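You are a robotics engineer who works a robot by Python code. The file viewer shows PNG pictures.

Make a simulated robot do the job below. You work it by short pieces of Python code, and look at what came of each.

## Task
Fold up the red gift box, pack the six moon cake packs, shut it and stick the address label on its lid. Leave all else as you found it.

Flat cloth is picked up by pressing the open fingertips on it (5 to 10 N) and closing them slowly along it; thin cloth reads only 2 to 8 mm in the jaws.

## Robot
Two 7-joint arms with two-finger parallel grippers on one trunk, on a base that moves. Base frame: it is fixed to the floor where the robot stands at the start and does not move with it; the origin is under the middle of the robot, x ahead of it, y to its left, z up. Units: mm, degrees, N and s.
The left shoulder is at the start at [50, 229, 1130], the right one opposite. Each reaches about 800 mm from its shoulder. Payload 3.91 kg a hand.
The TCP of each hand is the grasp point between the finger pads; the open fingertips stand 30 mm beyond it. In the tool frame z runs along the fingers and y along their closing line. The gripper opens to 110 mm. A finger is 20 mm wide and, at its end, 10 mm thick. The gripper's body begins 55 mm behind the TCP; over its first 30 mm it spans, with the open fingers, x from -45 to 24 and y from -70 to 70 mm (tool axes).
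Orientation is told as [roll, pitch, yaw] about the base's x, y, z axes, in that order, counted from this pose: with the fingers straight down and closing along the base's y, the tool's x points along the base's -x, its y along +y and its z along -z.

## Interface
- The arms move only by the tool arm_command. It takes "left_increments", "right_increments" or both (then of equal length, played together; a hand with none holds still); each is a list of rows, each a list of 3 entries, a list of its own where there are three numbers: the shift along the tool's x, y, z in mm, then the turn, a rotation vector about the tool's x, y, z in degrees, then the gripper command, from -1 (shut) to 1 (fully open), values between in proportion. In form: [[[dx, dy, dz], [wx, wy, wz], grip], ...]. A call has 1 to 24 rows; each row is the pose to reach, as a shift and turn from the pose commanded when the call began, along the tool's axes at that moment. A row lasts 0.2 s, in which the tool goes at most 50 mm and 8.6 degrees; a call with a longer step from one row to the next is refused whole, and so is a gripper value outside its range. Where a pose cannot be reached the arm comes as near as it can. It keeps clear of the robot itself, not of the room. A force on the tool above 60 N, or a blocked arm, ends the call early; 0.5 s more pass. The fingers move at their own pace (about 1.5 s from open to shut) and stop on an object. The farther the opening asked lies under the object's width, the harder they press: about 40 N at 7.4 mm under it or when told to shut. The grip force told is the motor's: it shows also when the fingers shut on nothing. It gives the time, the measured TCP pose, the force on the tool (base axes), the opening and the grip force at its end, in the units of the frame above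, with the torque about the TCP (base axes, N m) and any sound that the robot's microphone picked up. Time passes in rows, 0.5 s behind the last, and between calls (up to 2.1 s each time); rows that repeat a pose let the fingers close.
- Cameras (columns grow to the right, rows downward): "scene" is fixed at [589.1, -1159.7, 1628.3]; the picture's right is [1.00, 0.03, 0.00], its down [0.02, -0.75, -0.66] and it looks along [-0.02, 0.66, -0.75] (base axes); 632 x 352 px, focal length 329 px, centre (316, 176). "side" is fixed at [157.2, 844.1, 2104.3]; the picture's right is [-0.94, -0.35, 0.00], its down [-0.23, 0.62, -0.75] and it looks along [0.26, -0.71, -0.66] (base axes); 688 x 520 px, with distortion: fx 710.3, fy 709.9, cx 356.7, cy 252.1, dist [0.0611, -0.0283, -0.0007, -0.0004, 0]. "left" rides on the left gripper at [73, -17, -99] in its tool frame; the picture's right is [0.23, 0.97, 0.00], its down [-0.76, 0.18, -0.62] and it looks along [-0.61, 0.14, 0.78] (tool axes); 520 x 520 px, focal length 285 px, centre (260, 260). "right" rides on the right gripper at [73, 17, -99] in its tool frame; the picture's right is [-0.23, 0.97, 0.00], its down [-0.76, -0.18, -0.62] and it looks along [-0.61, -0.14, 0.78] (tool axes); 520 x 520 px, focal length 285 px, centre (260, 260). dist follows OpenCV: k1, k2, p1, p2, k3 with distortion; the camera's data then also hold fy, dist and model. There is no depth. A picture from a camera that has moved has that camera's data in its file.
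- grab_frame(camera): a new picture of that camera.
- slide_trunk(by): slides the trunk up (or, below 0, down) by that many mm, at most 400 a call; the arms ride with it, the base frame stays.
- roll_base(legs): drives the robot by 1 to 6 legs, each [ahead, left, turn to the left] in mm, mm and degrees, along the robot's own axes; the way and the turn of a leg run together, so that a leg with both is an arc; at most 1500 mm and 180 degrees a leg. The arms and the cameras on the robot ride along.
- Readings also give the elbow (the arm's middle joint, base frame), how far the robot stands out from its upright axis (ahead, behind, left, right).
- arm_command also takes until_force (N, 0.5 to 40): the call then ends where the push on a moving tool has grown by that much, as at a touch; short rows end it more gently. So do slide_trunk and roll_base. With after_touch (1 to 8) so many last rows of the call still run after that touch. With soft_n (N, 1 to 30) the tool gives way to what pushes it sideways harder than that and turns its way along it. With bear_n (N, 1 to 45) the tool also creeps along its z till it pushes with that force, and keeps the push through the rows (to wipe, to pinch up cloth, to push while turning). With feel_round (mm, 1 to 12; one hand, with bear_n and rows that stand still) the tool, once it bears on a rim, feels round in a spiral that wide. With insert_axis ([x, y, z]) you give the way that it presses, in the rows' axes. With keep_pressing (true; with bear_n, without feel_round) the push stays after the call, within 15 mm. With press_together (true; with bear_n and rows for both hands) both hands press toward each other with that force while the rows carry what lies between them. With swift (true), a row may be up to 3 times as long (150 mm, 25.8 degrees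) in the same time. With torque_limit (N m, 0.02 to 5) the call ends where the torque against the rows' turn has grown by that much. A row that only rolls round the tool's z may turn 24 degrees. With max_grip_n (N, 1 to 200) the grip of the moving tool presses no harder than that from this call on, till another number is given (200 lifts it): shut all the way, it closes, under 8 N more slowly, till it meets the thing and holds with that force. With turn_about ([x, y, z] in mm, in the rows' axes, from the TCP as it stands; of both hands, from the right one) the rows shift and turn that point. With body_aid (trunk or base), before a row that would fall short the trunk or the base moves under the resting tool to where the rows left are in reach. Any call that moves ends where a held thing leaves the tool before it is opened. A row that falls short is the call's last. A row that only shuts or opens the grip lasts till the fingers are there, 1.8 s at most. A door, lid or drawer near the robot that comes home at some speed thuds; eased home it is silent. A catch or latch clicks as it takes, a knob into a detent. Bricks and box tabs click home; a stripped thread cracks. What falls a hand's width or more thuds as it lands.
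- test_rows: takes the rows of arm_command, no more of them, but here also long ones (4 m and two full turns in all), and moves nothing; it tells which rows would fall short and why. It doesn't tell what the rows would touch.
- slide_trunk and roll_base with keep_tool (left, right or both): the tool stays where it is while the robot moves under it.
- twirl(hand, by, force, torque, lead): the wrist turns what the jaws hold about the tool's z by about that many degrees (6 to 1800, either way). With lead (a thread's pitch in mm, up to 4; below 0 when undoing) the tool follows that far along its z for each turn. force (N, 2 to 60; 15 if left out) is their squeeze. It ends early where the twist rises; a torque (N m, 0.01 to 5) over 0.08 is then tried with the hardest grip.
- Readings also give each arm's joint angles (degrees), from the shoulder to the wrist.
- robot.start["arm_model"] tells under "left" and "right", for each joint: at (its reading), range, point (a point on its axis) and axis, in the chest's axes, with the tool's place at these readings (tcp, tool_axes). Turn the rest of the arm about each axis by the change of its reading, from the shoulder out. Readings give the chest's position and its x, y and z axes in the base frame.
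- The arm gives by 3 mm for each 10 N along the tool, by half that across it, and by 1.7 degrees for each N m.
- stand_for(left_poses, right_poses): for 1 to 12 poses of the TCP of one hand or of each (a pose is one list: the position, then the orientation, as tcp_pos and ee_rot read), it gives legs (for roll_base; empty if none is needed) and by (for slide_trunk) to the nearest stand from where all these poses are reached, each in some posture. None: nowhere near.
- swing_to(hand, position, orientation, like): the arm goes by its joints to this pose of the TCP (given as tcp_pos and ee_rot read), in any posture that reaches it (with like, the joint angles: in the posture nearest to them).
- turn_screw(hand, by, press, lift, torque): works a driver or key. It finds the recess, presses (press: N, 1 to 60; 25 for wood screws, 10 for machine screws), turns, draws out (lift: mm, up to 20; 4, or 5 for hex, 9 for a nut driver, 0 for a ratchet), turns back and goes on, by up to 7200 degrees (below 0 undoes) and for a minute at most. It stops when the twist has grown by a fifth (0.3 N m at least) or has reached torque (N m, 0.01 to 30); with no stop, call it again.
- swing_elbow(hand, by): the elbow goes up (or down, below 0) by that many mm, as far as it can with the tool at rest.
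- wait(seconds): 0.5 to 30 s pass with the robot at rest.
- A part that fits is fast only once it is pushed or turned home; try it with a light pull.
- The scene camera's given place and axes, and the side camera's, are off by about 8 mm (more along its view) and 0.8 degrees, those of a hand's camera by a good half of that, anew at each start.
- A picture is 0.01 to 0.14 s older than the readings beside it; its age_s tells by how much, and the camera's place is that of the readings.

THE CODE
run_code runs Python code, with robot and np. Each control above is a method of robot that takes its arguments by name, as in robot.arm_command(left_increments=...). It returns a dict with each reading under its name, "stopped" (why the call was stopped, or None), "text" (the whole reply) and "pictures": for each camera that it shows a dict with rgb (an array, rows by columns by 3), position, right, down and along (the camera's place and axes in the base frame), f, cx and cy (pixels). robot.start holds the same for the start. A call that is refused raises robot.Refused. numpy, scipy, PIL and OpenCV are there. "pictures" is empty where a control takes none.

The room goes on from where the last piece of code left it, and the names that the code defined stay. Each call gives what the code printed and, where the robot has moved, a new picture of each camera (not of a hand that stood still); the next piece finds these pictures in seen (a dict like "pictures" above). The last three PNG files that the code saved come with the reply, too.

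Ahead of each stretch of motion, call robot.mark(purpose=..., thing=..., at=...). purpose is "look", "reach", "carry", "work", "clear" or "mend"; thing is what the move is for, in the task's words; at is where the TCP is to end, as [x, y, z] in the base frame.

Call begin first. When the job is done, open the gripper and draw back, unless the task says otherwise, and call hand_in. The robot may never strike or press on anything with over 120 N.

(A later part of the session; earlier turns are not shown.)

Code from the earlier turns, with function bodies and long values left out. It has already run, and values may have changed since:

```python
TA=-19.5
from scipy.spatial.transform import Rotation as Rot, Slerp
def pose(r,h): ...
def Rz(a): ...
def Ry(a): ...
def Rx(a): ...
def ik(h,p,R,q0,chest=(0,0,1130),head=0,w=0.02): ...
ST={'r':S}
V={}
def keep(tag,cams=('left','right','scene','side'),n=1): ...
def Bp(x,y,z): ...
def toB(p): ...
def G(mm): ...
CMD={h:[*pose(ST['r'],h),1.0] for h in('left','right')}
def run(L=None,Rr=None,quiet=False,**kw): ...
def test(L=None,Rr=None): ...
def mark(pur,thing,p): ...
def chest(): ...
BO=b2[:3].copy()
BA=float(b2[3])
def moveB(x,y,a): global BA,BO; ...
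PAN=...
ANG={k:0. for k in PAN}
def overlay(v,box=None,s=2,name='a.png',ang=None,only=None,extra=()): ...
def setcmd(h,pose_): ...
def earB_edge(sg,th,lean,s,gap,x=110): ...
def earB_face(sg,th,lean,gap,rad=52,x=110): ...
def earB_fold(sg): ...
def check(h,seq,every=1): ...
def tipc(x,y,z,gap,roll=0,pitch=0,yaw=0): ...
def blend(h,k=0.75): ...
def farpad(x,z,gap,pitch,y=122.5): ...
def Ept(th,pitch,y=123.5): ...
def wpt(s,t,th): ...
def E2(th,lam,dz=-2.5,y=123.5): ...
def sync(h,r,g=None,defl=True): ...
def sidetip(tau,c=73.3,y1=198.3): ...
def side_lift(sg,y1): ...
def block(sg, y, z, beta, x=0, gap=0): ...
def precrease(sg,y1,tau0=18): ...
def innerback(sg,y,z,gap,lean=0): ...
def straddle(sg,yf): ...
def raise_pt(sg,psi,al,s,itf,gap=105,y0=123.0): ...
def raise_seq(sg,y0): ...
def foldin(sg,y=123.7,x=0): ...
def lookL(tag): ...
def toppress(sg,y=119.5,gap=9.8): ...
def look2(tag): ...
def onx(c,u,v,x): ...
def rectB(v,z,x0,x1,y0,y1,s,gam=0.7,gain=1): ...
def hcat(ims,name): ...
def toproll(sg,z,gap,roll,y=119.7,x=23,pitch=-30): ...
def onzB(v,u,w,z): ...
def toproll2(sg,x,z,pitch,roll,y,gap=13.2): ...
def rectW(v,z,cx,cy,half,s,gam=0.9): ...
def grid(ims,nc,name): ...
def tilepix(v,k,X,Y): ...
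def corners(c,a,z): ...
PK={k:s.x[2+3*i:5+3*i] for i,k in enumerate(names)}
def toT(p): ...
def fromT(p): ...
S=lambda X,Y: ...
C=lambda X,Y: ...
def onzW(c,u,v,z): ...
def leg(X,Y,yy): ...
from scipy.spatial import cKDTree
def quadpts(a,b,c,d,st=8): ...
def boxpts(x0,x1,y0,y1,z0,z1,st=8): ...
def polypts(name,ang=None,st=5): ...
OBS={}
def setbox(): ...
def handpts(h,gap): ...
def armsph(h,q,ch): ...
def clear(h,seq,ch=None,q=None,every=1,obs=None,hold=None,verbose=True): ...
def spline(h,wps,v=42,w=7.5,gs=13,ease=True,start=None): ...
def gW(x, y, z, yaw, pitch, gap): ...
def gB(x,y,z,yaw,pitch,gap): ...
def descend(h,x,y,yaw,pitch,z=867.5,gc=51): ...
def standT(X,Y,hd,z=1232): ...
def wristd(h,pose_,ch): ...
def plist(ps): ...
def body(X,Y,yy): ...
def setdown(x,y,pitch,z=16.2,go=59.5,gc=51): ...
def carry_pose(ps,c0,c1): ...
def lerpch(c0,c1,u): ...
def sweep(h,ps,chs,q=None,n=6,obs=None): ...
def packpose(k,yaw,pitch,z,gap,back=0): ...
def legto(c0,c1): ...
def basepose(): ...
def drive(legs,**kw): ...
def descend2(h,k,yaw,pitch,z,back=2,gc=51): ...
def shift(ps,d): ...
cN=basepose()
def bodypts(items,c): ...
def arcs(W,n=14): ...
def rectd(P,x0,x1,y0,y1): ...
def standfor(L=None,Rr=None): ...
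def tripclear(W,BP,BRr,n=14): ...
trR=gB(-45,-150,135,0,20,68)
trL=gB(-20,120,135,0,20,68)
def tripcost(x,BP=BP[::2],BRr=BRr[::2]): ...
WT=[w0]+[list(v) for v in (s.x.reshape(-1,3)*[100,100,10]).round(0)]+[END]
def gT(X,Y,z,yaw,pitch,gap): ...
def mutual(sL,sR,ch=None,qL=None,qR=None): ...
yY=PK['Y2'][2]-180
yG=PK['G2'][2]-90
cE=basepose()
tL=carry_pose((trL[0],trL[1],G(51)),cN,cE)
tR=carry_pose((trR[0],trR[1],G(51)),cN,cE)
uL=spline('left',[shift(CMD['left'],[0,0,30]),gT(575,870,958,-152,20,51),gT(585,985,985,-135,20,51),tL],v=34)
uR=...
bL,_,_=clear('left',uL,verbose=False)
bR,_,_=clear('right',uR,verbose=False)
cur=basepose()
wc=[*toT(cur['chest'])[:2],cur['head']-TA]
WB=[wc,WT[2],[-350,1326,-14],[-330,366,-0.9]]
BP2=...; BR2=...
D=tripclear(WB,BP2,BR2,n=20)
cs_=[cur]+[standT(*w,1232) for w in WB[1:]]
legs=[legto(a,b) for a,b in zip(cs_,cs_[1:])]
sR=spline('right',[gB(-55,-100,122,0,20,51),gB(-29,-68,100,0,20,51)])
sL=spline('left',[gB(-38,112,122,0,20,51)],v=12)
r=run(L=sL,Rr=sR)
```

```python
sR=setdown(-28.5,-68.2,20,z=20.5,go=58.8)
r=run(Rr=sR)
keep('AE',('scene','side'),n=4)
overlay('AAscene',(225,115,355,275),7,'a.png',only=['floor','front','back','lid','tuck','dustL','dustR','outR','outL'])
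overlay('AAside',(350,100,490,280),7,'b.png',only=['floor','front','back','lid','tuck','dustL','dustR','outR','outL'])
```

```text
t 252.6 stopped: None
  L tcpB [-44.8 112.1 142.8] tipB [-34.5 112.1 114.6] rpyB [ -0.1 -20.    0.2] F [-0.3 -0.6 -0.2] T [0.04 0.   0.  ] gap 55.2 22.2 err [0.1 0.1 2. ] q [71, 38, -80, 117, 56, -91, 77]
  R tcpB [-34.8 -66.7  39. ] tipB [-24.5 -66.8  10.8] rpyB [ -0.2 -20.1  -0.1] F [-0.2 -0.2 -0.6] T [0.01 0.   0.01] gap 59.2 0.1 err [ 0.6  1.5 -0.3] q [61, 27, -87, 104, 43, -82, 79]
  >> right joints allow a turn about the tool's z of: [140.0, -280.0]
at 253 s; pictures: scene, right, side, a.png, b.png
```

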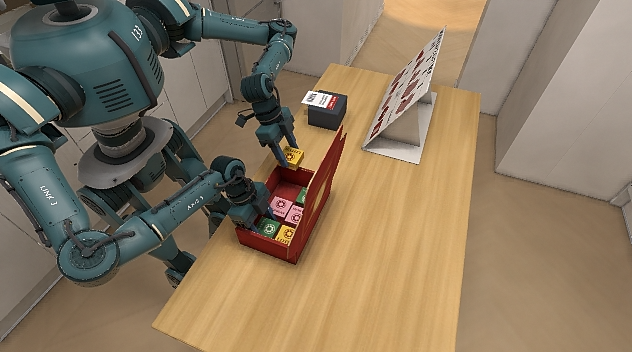

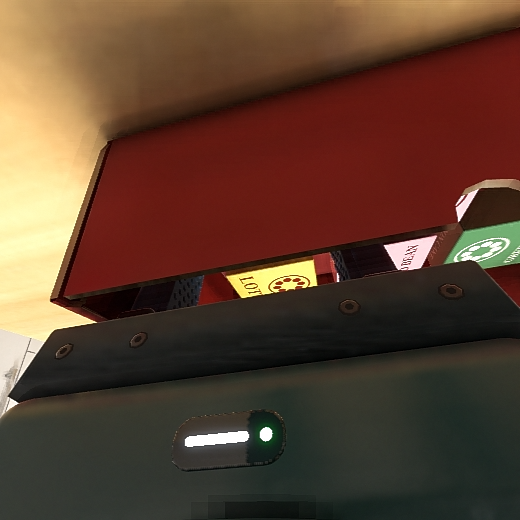

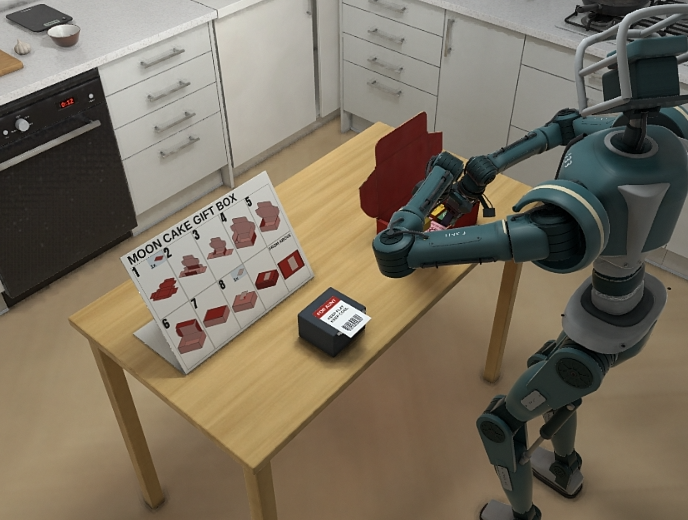

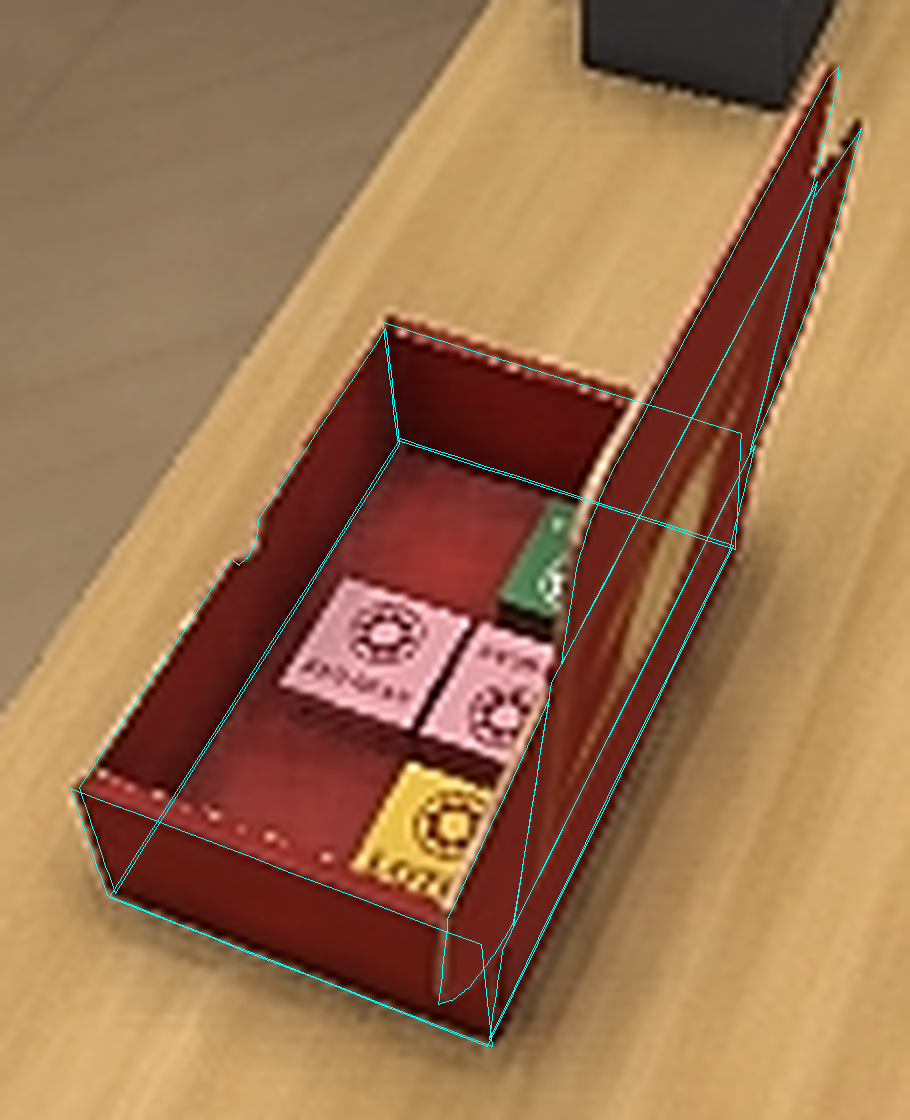

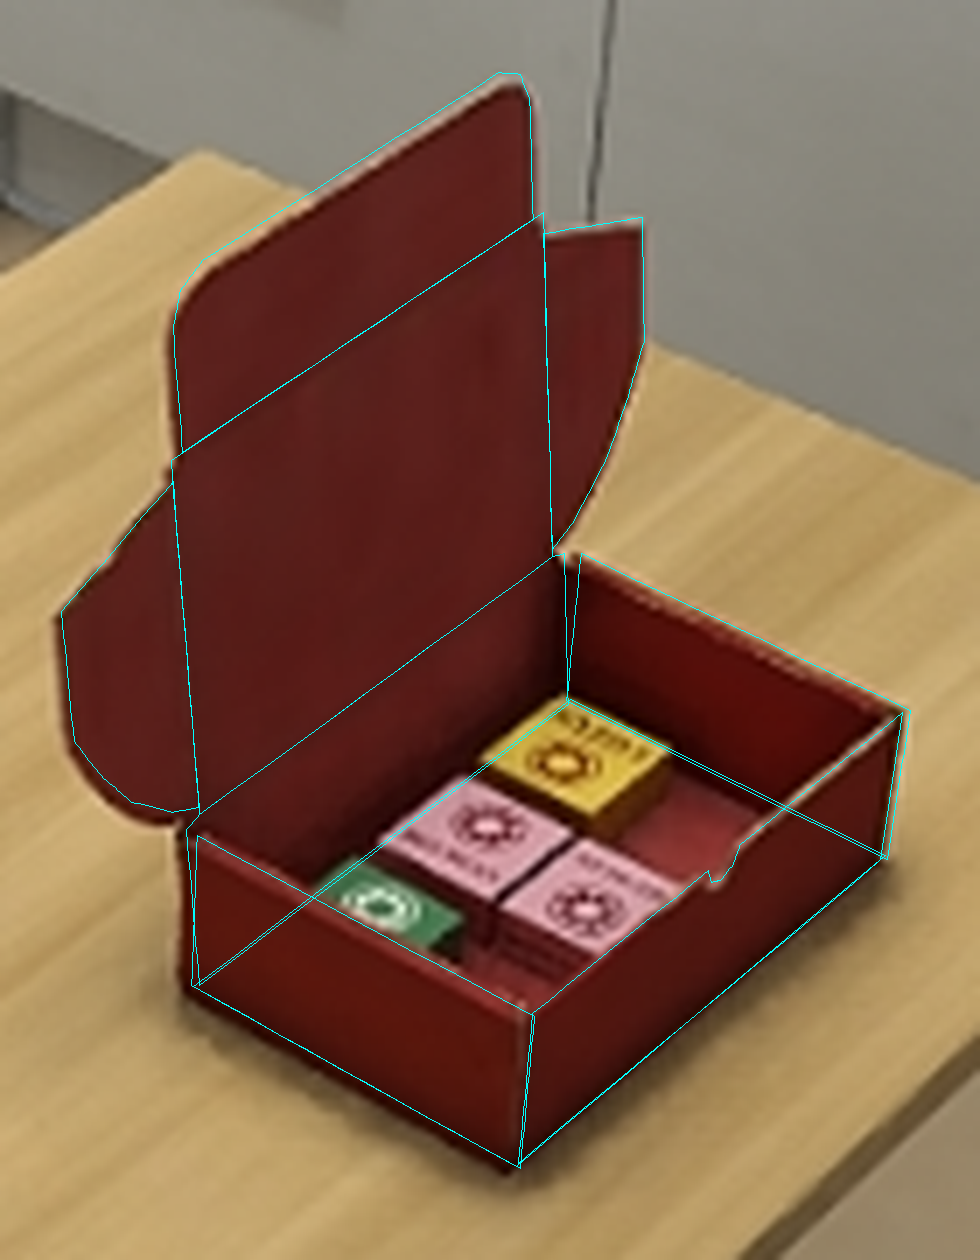

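```python
def ptf(name,ang):
    par,h,_=PAN[name]
    if par is None:
        return Ry(ang.get('pitch',0))@Rx(ang.get('roll',0)),np.array([0,0,ang.get('dz',0.)])
    Rp,tp=ptf(par,ang); p=np.array([*h[0],-1.1]); Rh=Rot.from_rotvec(np.array([*h[1],0.])*np.radians(ang[name])).as_matrix()
    return Rp@Rh,tp+Rp@(p-Rh@p)
def angs(**k): a=dict(ANG); a.update(k); return a
def flappose(sg,lid,flap,gap,r=110,d=40,tau=10,back=None,n=0):
    nm='dustL' if sg>0 else 'dustR'; a=angs(lid=lid,**{nm:flap})
    if back is not None: a['back']=back
    R,t=ptf(nm,a); c,s_=np.cos(np.radians(tau)),np.sin(np.radians(tau))
    z=np.array([-c,-sg*s_,0]); x=np.array([-s_,sg*c,0]); Q=np.c_[x,np.cross(z,x),z]
    tip=R@np.array([153.5+r,sg*(112+d),-1.1+n])+t; Rw=Rz(BA)@R@Q
    return (Bp(*tip)-Rw[:,2]*30,Rw,G(gap) if gap else -1.)
setbox()
FOLD=[(0,0),(0.5,8),(1,16),(2,24),(3,32),(4,40),(5,48),(6,56),(7,64),(8,72),(10,80),(13,87),(18,92),(25,92),(32,92),(39,92),(46,92),(53,92),(59,92),(64,92)]
for h,sg in(('left',1),('right',-1)):
    q=ST['r'][h+'_joint angles']
    pre=[gB(0,sg*150,170,-sg*30,15,30),gB(50,sg*170,235,-sg*70,5,30),flappose(sg,0,0,30,r=155,d=48)]
    for ps in pre: q=ik(h,ps[0],ps[1],q,**chest())[0]
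    for lid,fl in FOLD[::3]+FOLD[-1:]:
        ps=flappose(sg,lid,fl,2); q,e,el=ik(h,ps[0],ps[1],q,**chest())
        a=angs(lid=lid,dustL=fl,dustR=fl); H=handpts(h,2)@ps[1].T+ps[0]
        dt=cKDTree(BO+np.vstack([polypts(k,a) for k in('tuck','lid')])@Rz(BA).T).query(H)[0].min()
        print(h,lid,fl,toB(ps[0]+ps[1][:,2]*30).round(0),q,e,'wristT',toT(ps[0]-190*ps[1][:,2]).round(0),'d',round(wristd(h,ps,chest())),'tuck',round(dt),'walls',round(OBS['walls'].query(H)[0].min()))
```

```text
left 0 0 [101. 152. 183.] [  84.   21.  -72.   52.   88. -100.  -58.] 0.0 wristT [ 287.  554. 1251.] d 566 tuck 10 walls 115
left 2 24 [ 81. 149. 185.] [ 82.  28. -71.  70.  85. -96. -25.] 0.0 wristT [ 244.  548. 1255.] d 524 tuck 8 walls 114
left 5 48 [ 61. 139. 185.] [ 80.  31. -71.  83.  80. -94.   7.] 0.0 wristT [ 200.  529. 1255.] d 483 tuck 7 walls 111
left 8 72 [ 47. 124. 183.] [ 79.  31. -71.  91.  73. -95.  38.] 0.0 wristT [ 166.  502. 1252.] d 455 tuck 3 walls 107
left 18 92 [ 27. 111. 174.] [ 75.  32. -71. 105.  60. -96.  68.] 0.0 wristT [ 107.  476. 1233.] d 404 tuck 4 walls 97
left 39 92 [ -5. 111. 146.] [ 66.  38. -79. 125.  30. -92.  83.] 0.0 wristT [   6.  477. 1162.] d 318 tuck 4 walls 65
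left 59 92 [-24. 111. 110.] [ 56.  39. -93. 129.  -8. -90.  95.] 0.0 wristT [ -60.  478. 1066.] d 301 tuck 4 walls 27
left 64 92 [-27. 111. 100.] [ 53.  39. -97. 127. -18. -90.  98.] 0.0 wristT [ -71.  479. 1039.] d 309 tuck 4 walls 17
right 0 0 [ 101. -152.  183.] [  84.   20.  -71.   51.   87. -100.  -58.] 0.0 wristT [ 281.  174. 1251.] d 568 tuck 10 walls 115
right 2 24 [  81. -149.  185.] [ 81.  27. -70.  69.  84. -97. -25.] 0.0 wristT [ 238.  181. 1255.] d 525 tuck 8 walls 114
right 5 48 [  61. -139.  185.] [ 79.  31. -69.  83.  79. -95.   7.] 0.0 wristT [ 195.  201. 1255.] d 484 tuck 7 walls 111
right 8 72 [  47. -124.  183.] [ 78.  30. -69.  91.  72. -96.  38.] 0.0 wristT [ 162.  229. 1252.] d 456 tuck 3 walls 107
right 18 92 [  27. -111.  174.] [ 73.  31. -69. 104.  59. -97.  67.] 0.0 wristT [ 103.  257. 1233.] d 405 tuck 4 walls 97
right 39 92 [  -5. -111.  146.] [ 64.  38. -77. 125.  29. -92.  81.] 0.0 wristT [   3.  259. 1162.] d 319 tuck 4 walls 65
right 59 92 [ -24. -111.  110.] [ 54.  39. -91. 128.  -9. -90.  93.] 0.0 wristT [ -63.  260. 1066.] d 301 tuck 4 walls 27
right 64 92 [ -27. -111.  100.] [ 51.  39. -95. 127. -18. -89.  96.] 0.0 wristT [ -74.  260. 1039.] d 310 tuck 4 walls 17
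at 253 s; pictures: none, as the robot has not moved
```

```python
TAU=12
def toflap(sg): return [gB(-12,sg*125,160,-sg*22,15,48),gB(25,sg*166,232,-sg*55,7,36),gB(65,sg*168,246,-sg*80,0,30),flappose(sg,0,0,28,r=156,d=50,tau=TAU)]
sR=spline('right',[gB(-28.5,-68.2,50,0,20,58.8),gB(-28,-70,98,0,20,58.8)]+toflap(-1))
sL=[gB(-37,111,121,0,20,51),gB(-35,106,119,0,20,51),gB(-32,92,113,0,20,51),gB(-29,78,105,0,20,51),gB(-28.5,74,96,0,20,51)]+setdown(-28.5,73.8,20,z=19.5,go=59)
print(len(sL),len(sR))
bL,_,_=clear('left',sL,verbose=False); bR,e,_=clear('right',sR,verbose=False); print({k:v for k,v in bL.items() if v[0]<50},{k:v for k,v in bR.items() if v[0]<50},e); mutual(sL,sR)
t=test(L=sL,Rr=sR)
```

```text
12 17
{'walls': (1, 10), 'table': (9, 11)} {'lid': (27, 15), 'walls': (4, 0), 'table': (34, 0)} 0
mutual [46, 35, 33, 40, 56, 80, 107, 132, 151, 166, 175, 182, 189, 195, 210, 217, 221]
every row is in reach
at 253 s; pictures: scene, side
```

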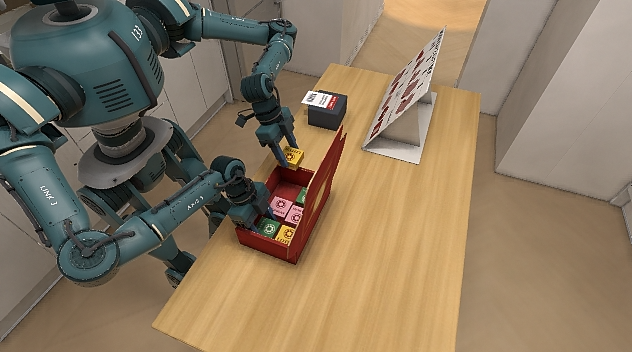

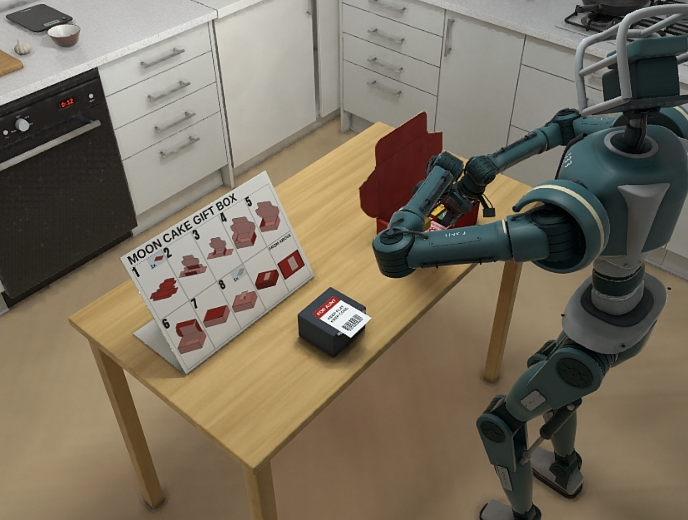

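```python
keep('AF',('left',),n=3)
p,R=pose(ST['r'],'left'); pad=toB(p+R@[0,0,20]); print(pad.round(1))
grid([rectB('AFleft',pad[2]+5.5,-75,15,70,155,6,0.65),rectB('AFleft',26,-70,20,10,130,6,0.6),rectB('AFleft',74.5,-85,5,80,135,6,0.55),rectB('AFleft',0,-50,40,20,130,6,0.55)],2,'a.png')
```

```text
[-37.9 112.1 124. ]
at 253 s; pictures: a.png
```

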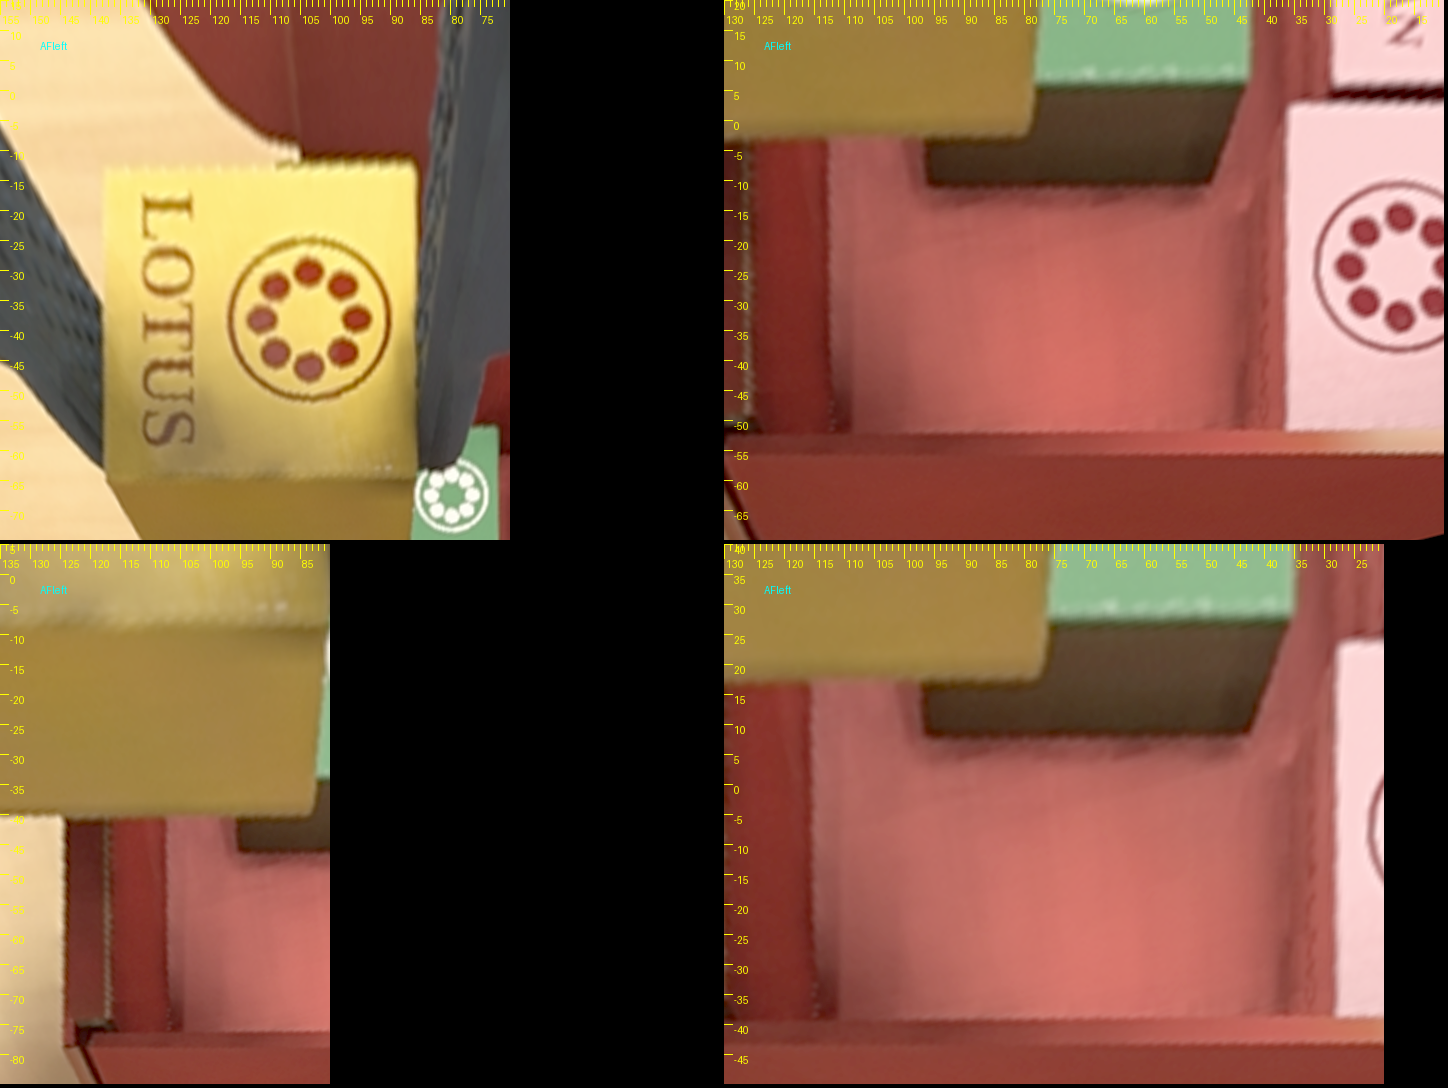

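```python
keep('AF',('scene','side'),n=6)
grid([rectB('AAscene',26,-70,75,-110,110,3.5,0.7),rectB('AFscene',26,-70,75,-110,110,3.5,0.7),rectB('ADleft',26,-70,75,-100,120,3.5,0.65),rectB('AFleft',26,-70,75,-100,120,3.5,0.65)],2,'a.png')
for k in('ADleft','AFleft'): print(k,V[k]['position'],toB(V[k]['position']).round(1),np.round(V[k]['along'],3),V[k].get('age_s'))
```

```text
ADleft [ 385.1 -499.1 1062.2] [-148.3   97.9  209.2] [ 0.832 -0.163 -0.53 ] 0.088
AFleft [ 385.9 -501.9 1062. ] [-146.6   95.6  209. ] [ 0.835 -0.157 -0.528] 0.096
at 253 s; pictures: a.png
```

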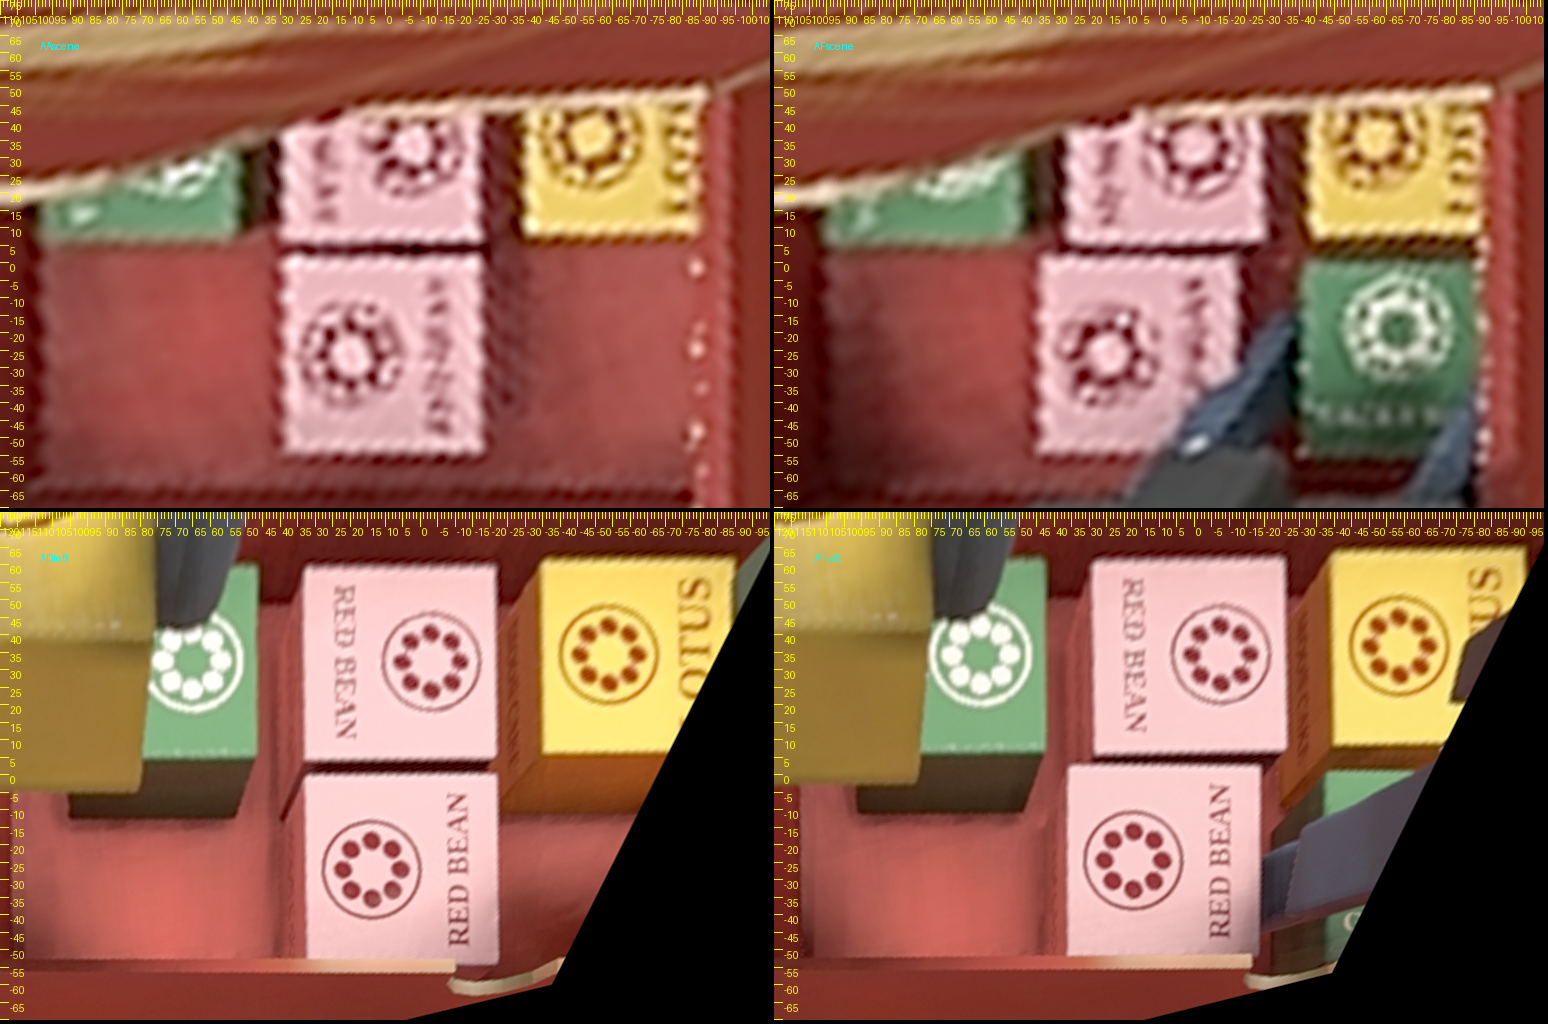

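```python
sL=[gB(-37,111,121,0,20,51),gB(-35,105,119,0,20,51),gB(-32,90,112,0,20,51),gB(-29,75,100,0,20,51),gB(-28.5,69,76,0,20,51),gB(-28.5,68,52,0,20,51),gB(-28.5,67,41,0,20,51),gB(-28.5,61,40.5,0,20,51),gB(-28.5,55.5,40.5,0,20,51),gB(-28.5,55.5,40.5,0,20,51),gB(-28.5,63,40.5,0,20,51),gB(-28.5,69,39,0,20,51),gB(-28.5,69,30,0,20,51),gB(-28.5,69,22.5,0,20,51),gB(-28.5,69,19.8,0,20,51),gB(-28.5,68.3,19.8,0,20,59.8),gB(-28.5,68.3,19.8,0,20,59.8)]
print(len(sL),len(sR)); mutual(sL,sR)
mark('carry','moon cake pack (yellow): make room and set it in the box, front left',sL[-1][0])
r=run(L=sL,Rr=sR)
keep('AG',n=2)
rectB('AGscene',26,-70,75,-110,110,3.5,0.7).save('a.png')
overlay('AGright',None,2,'b.png',only=['back','lid','tuck','dustR','outR'])
```

```text
17 17
mutual [46, 34, 31, 37, 56, 86, 105, 118, 130, 143, 158, 169, 182, 191, 206, 213, 217]
t 256.6 stopped: None
  L tcpB [-35.1  68.8  40.8] tipB [-24.9  68.7  12.6] rpyB [ -0.2 -20.    0.2] F [ 0.1  1.  -0.1] T [-0.01  0.01  0.  ] gap 60.3 0.1 err [0.2 0.5 2.2] q [63, 28, -88, 104, 44, -82, 80]
  R tcpB [ 107.7 -167.4  257.7] tipB [ 104.1 -161.2  228.6] rpyB [  7.2 -11.9  88.5] F [-0.  -0.8  0.6] T [-0.02  0.   -0.02] gap 28.6 0.0 err [-2.1  0.8 -0.1] q [89, 20, -72, 48, 91, -103, -60]
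  >> left joints allow a turn about the tool's z of: [280.0, -140.0] | right joints allow a turn about the tool's z of: [230.0, -110.0]
at 257 s; pictures: scene, right, left, side, a.png, b.png
```

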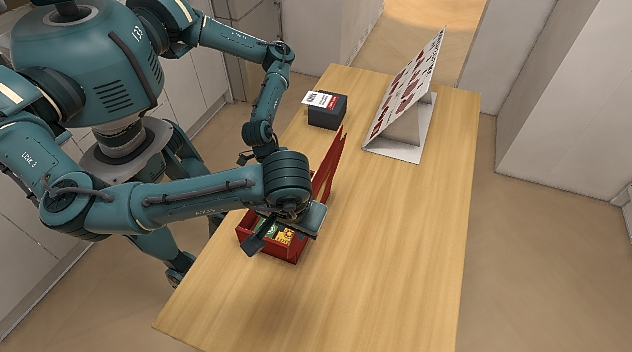

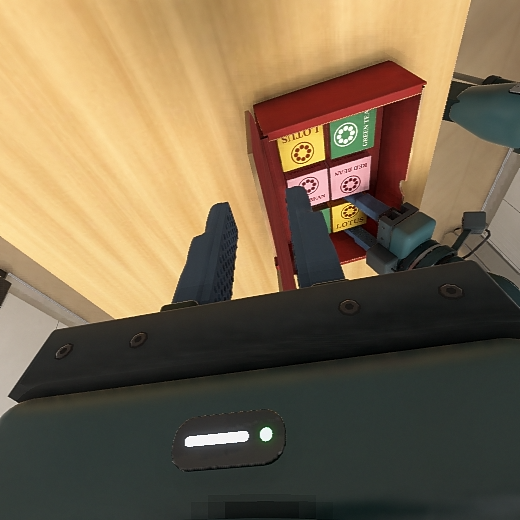

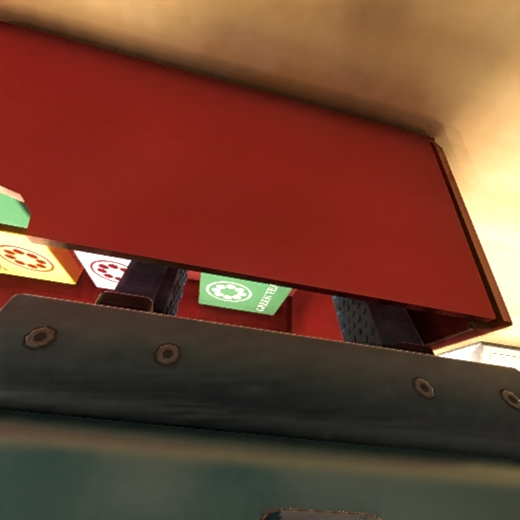

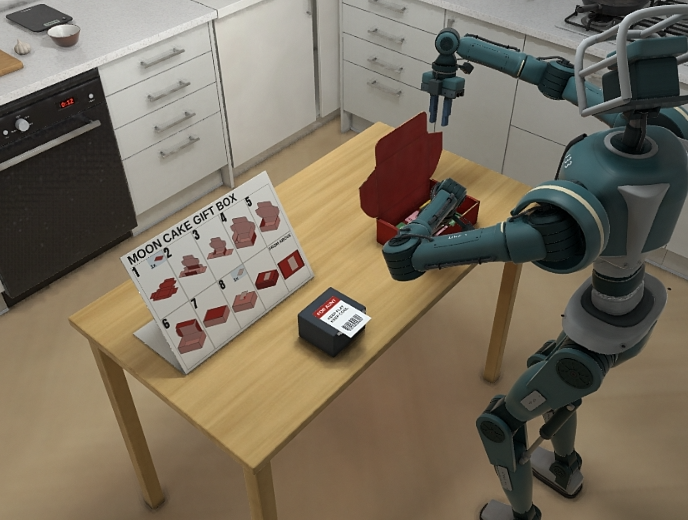

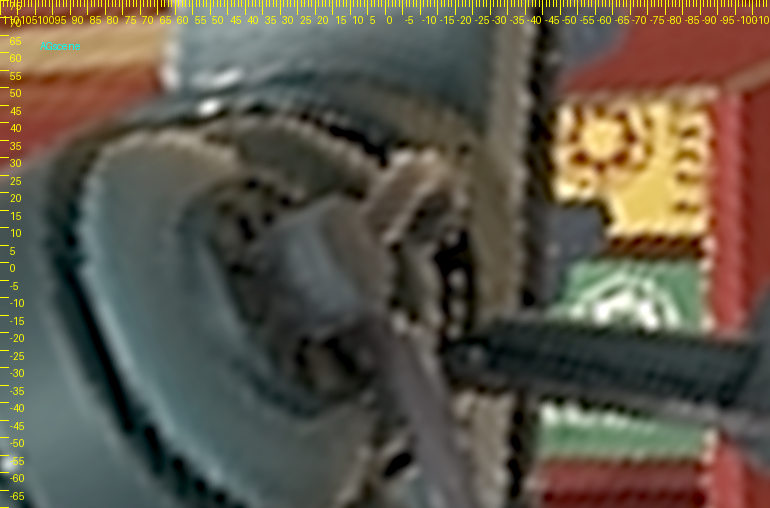

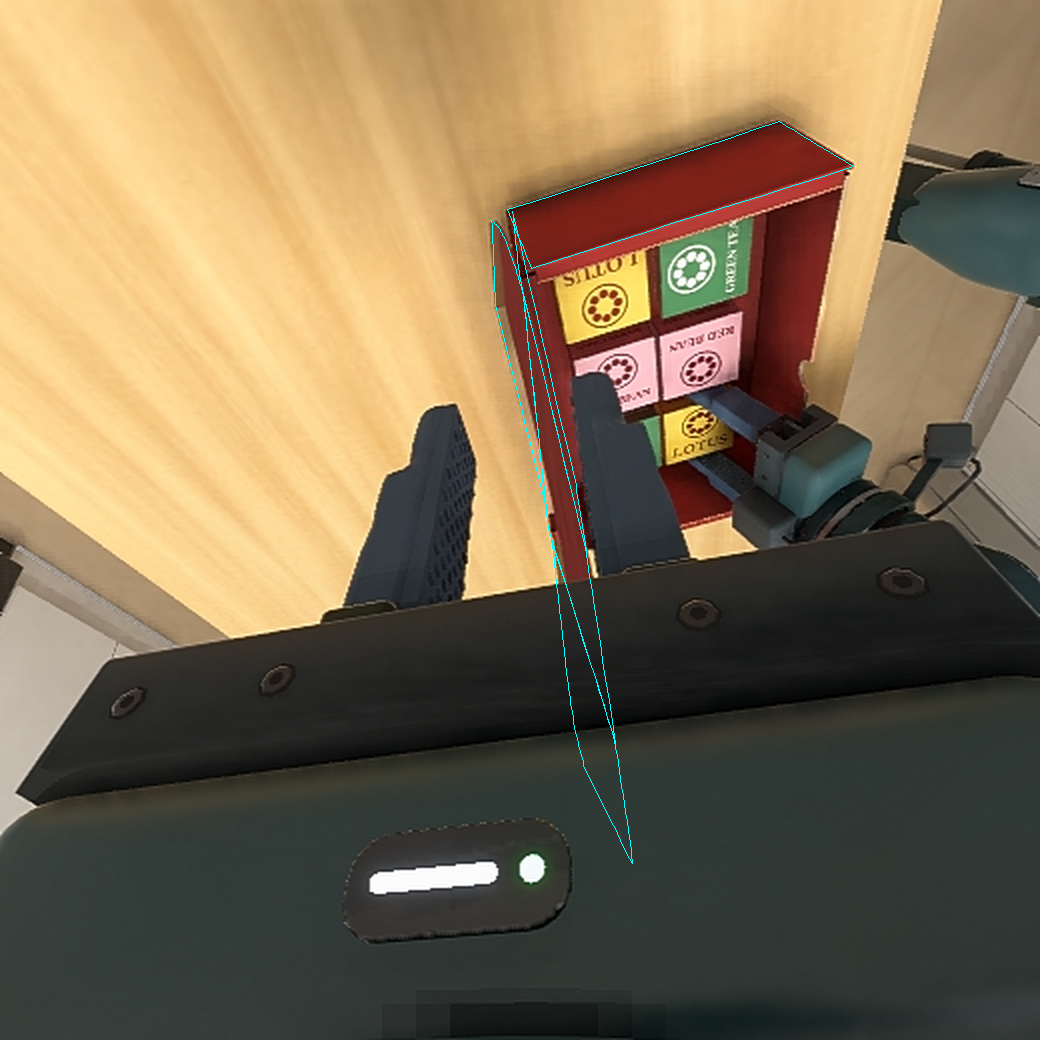

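```python
pL,RL=pose(ST['r'],'left')
def tb(x0,x1,y0,y1,z0,z1): return [[toB(pL+RL@np.array(c)) for c in f] for f in ([(x0,y0,z0),(x1,y0,z0),(x1,y0,z1),(x0,y0,z1)],[(x0,y1,z0),(x1,y1,z0),(x1,y1,z1),(x0,y1,z1)])]
overlay('AGright',(330,170,500,300),7,'b.png',only=['outR'],extra=tb(-62,-24,-32,32,-128,-72)+tb(-24,24,-70,70,-115,-72)+tb(62,100,-36,2,-128,-90))
sL=spline('left',[gB(-28.5,68.3,50,0,20,59.8),gB(-28,70,98,0,20,59.8)]+toflap(1))
bL,e,_=clear('left',sL,verbose=False); print({k:v for k,v in bL.items() if v[0]<50},e)
mark('reach','red gift box: the left dust flap of the lid',sL[-1][0])
r=run(L=sL)
keep('AH',n=2)
overlay('AHleft',None,2,'a.png',only=['back','lid','tuck','dustL','outL'])
```

```text
{'lid': (27, 15), 'walls': (4, 0), 'table': (33, 0)} 0
t 260.5 stopped: None
  L tcpB [109.4 167.3 260. ] tipB [105.7 161.  230.9] rpyB [ -7.3 -12.1 -88.8] F [ 0.2 -0.5 -0.4] T [-0.01  0.01  0.  ] gap 29.3 0.0 err [-0.4 -0.9  2.2] q [89, 21, -72, 49, 92, -103, -60]
  R tcpB [ 107.8 -167.6  257.7] tipB [ 104.2 -161.4  228.6] rpyB [  7.1 -11.8  88.5] F [ 0.7 -0.3  0.3] T [-0.02  0.    0.01] gap 28.6 0.0 err [-2.   0.6 -0.1] q [89, 20, -72, 49, 91, -103, -60]
  >> left joints allow a turn about the tool's z of: [110.0, -230.0]
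at 260 s; pictures: scene, left, side, b.png, a.png
```

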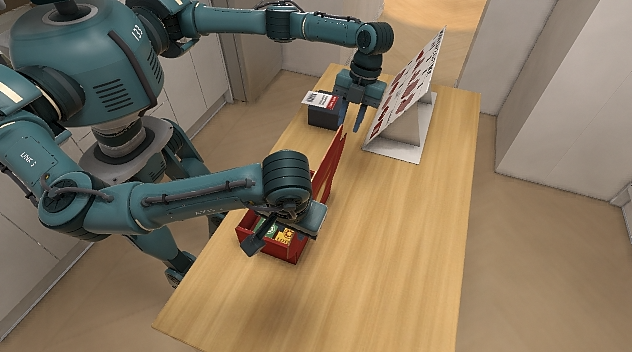

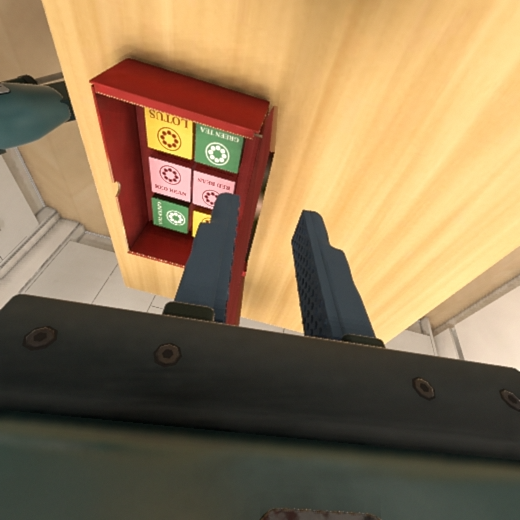

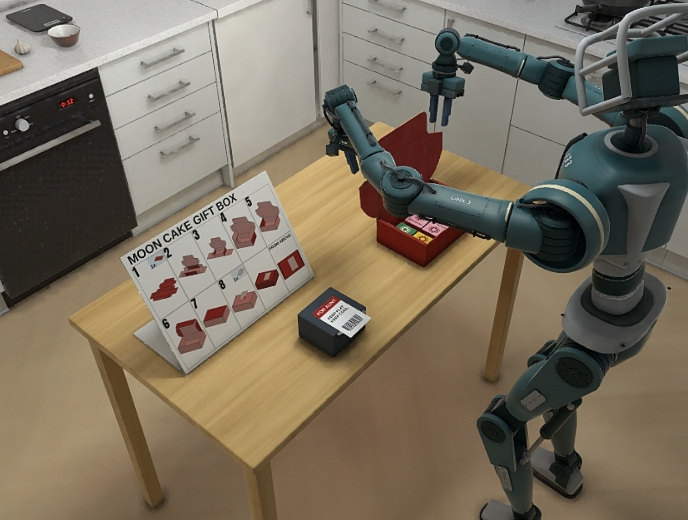

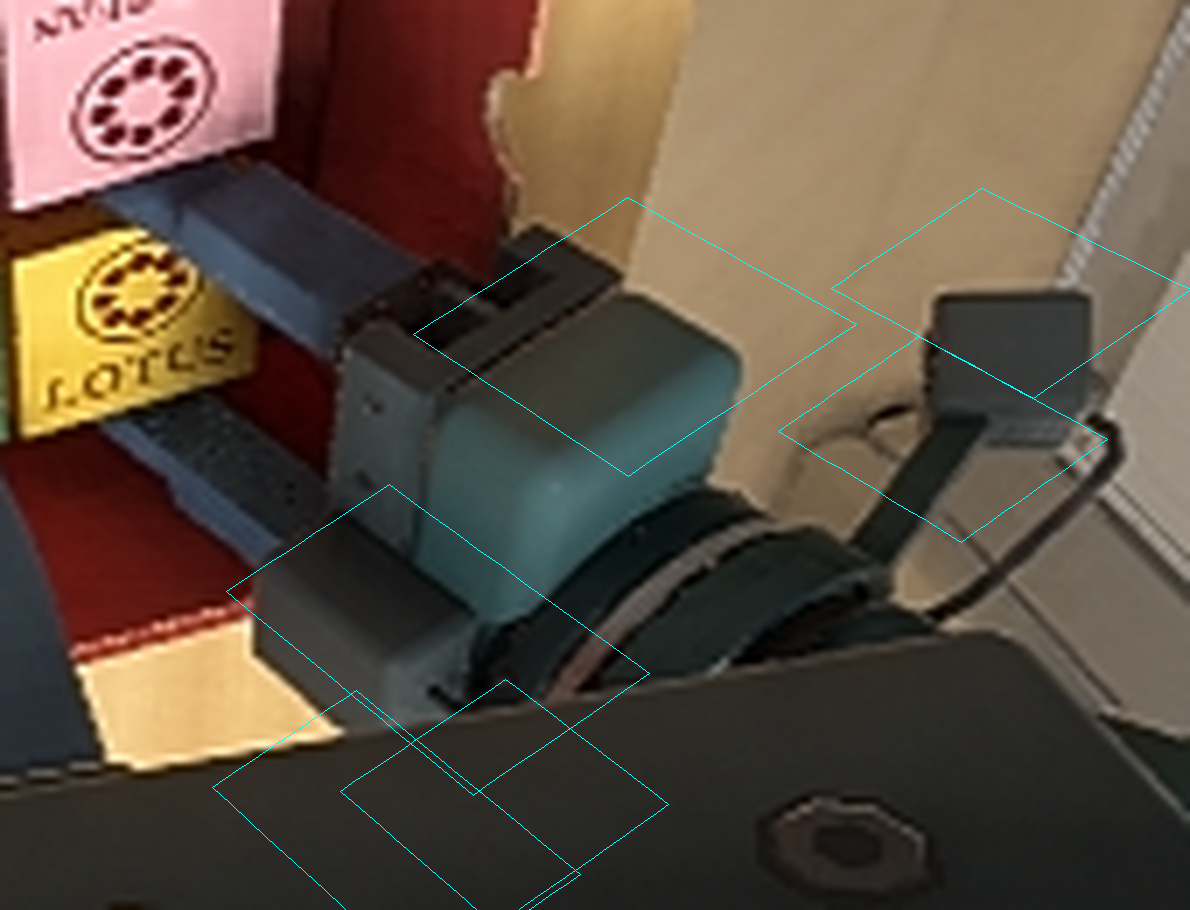

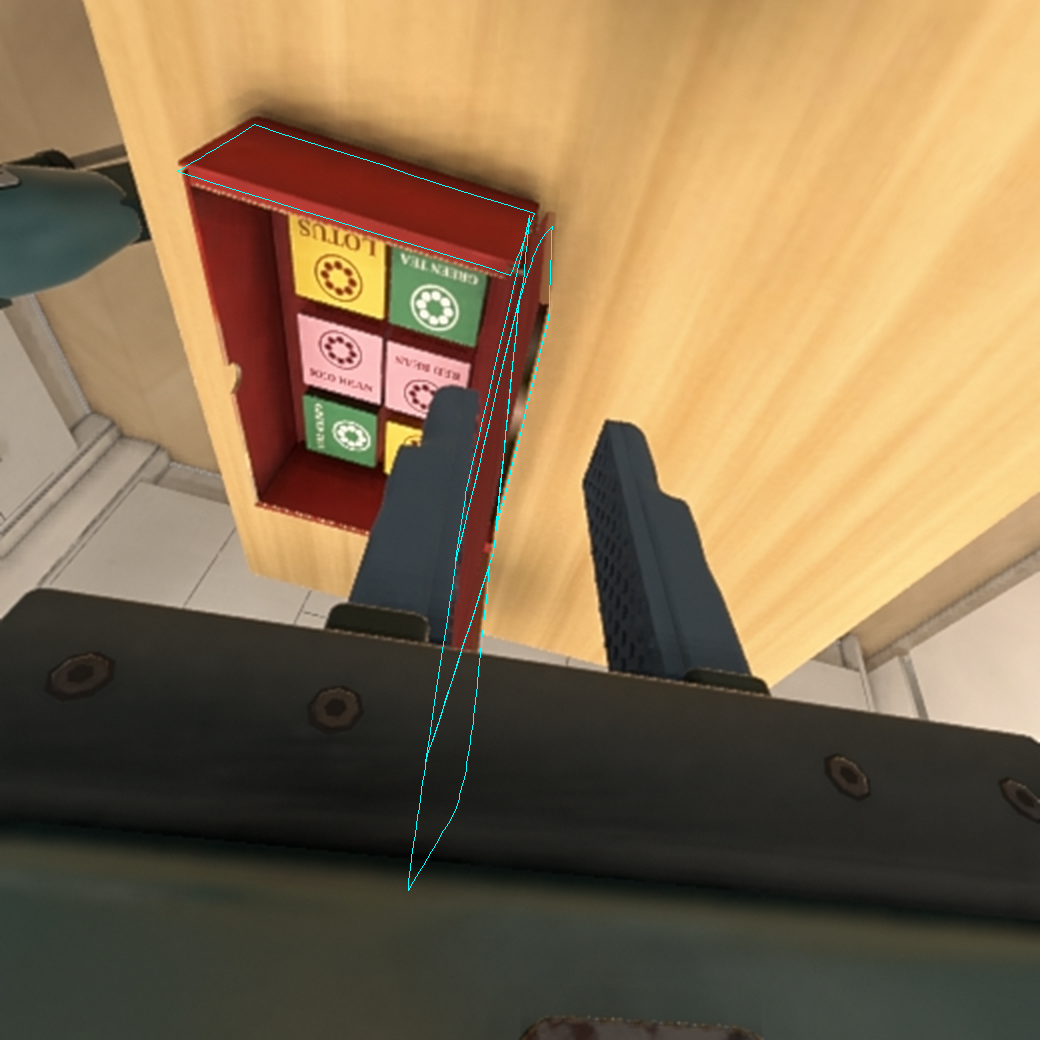

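```python
moveB(0,1,0); blend('left',0.5); blend('right',0.5)
def gflap(sg): return [flappose(sg,0,0,g,r=rr,d=dd,tau=TAU) for rr,dd,g in[(142,47,26),(124,43,22),(112,40.5,16),(110,40,8),(110,40,0),(110,40,0)]]
sL,sR=gflap(1),gflap(-1)
mark('reach','red gift box: pinch both dust flaps of the lid',sL[-1][0])
r=run(L=sL,Rr=sR)
keep('AI',n=1)
overlay('AIleft',None,2,'a.png',only=['back','lid','tuck','dustL','outL'])
```

```text
box [ 490.3 -641.7  853. ] -20.41
t 262.1 stopped: None
  L tcpB [103.7 159.1 212.6] tipB [100.1 152.9 183.5] rpyB [ -7.3 -11.8 -88.5] F [-0.5  0.4  0.6] T [ 0.   -0.06 -0.07] gap 1.7 40.1 err [-0.5  0.9  0.5] q [84, 22, -72, 53, 90, -99, -58]
  R tcpB [ 104.7 -157.   211.6] tipB [ 101.2 -150.8  182.5] rpyB [  7.1 -11.8  88.4] F [ 0.9  0.8 -0.5] T [ 0.   -0.01 -0.04] gap 1.7 39.9 err [ 0.5  1.3 -0.5] q [84, 21, -72, 52, 90, -99, -58]
  >> left joints allow a turn about the tool's z of: [110.0, -230.0] | right joints allow a turn about the tool's z of: [230.0, -110.0]
at 262 s; pictures: scene, right, left, side, a.png
```

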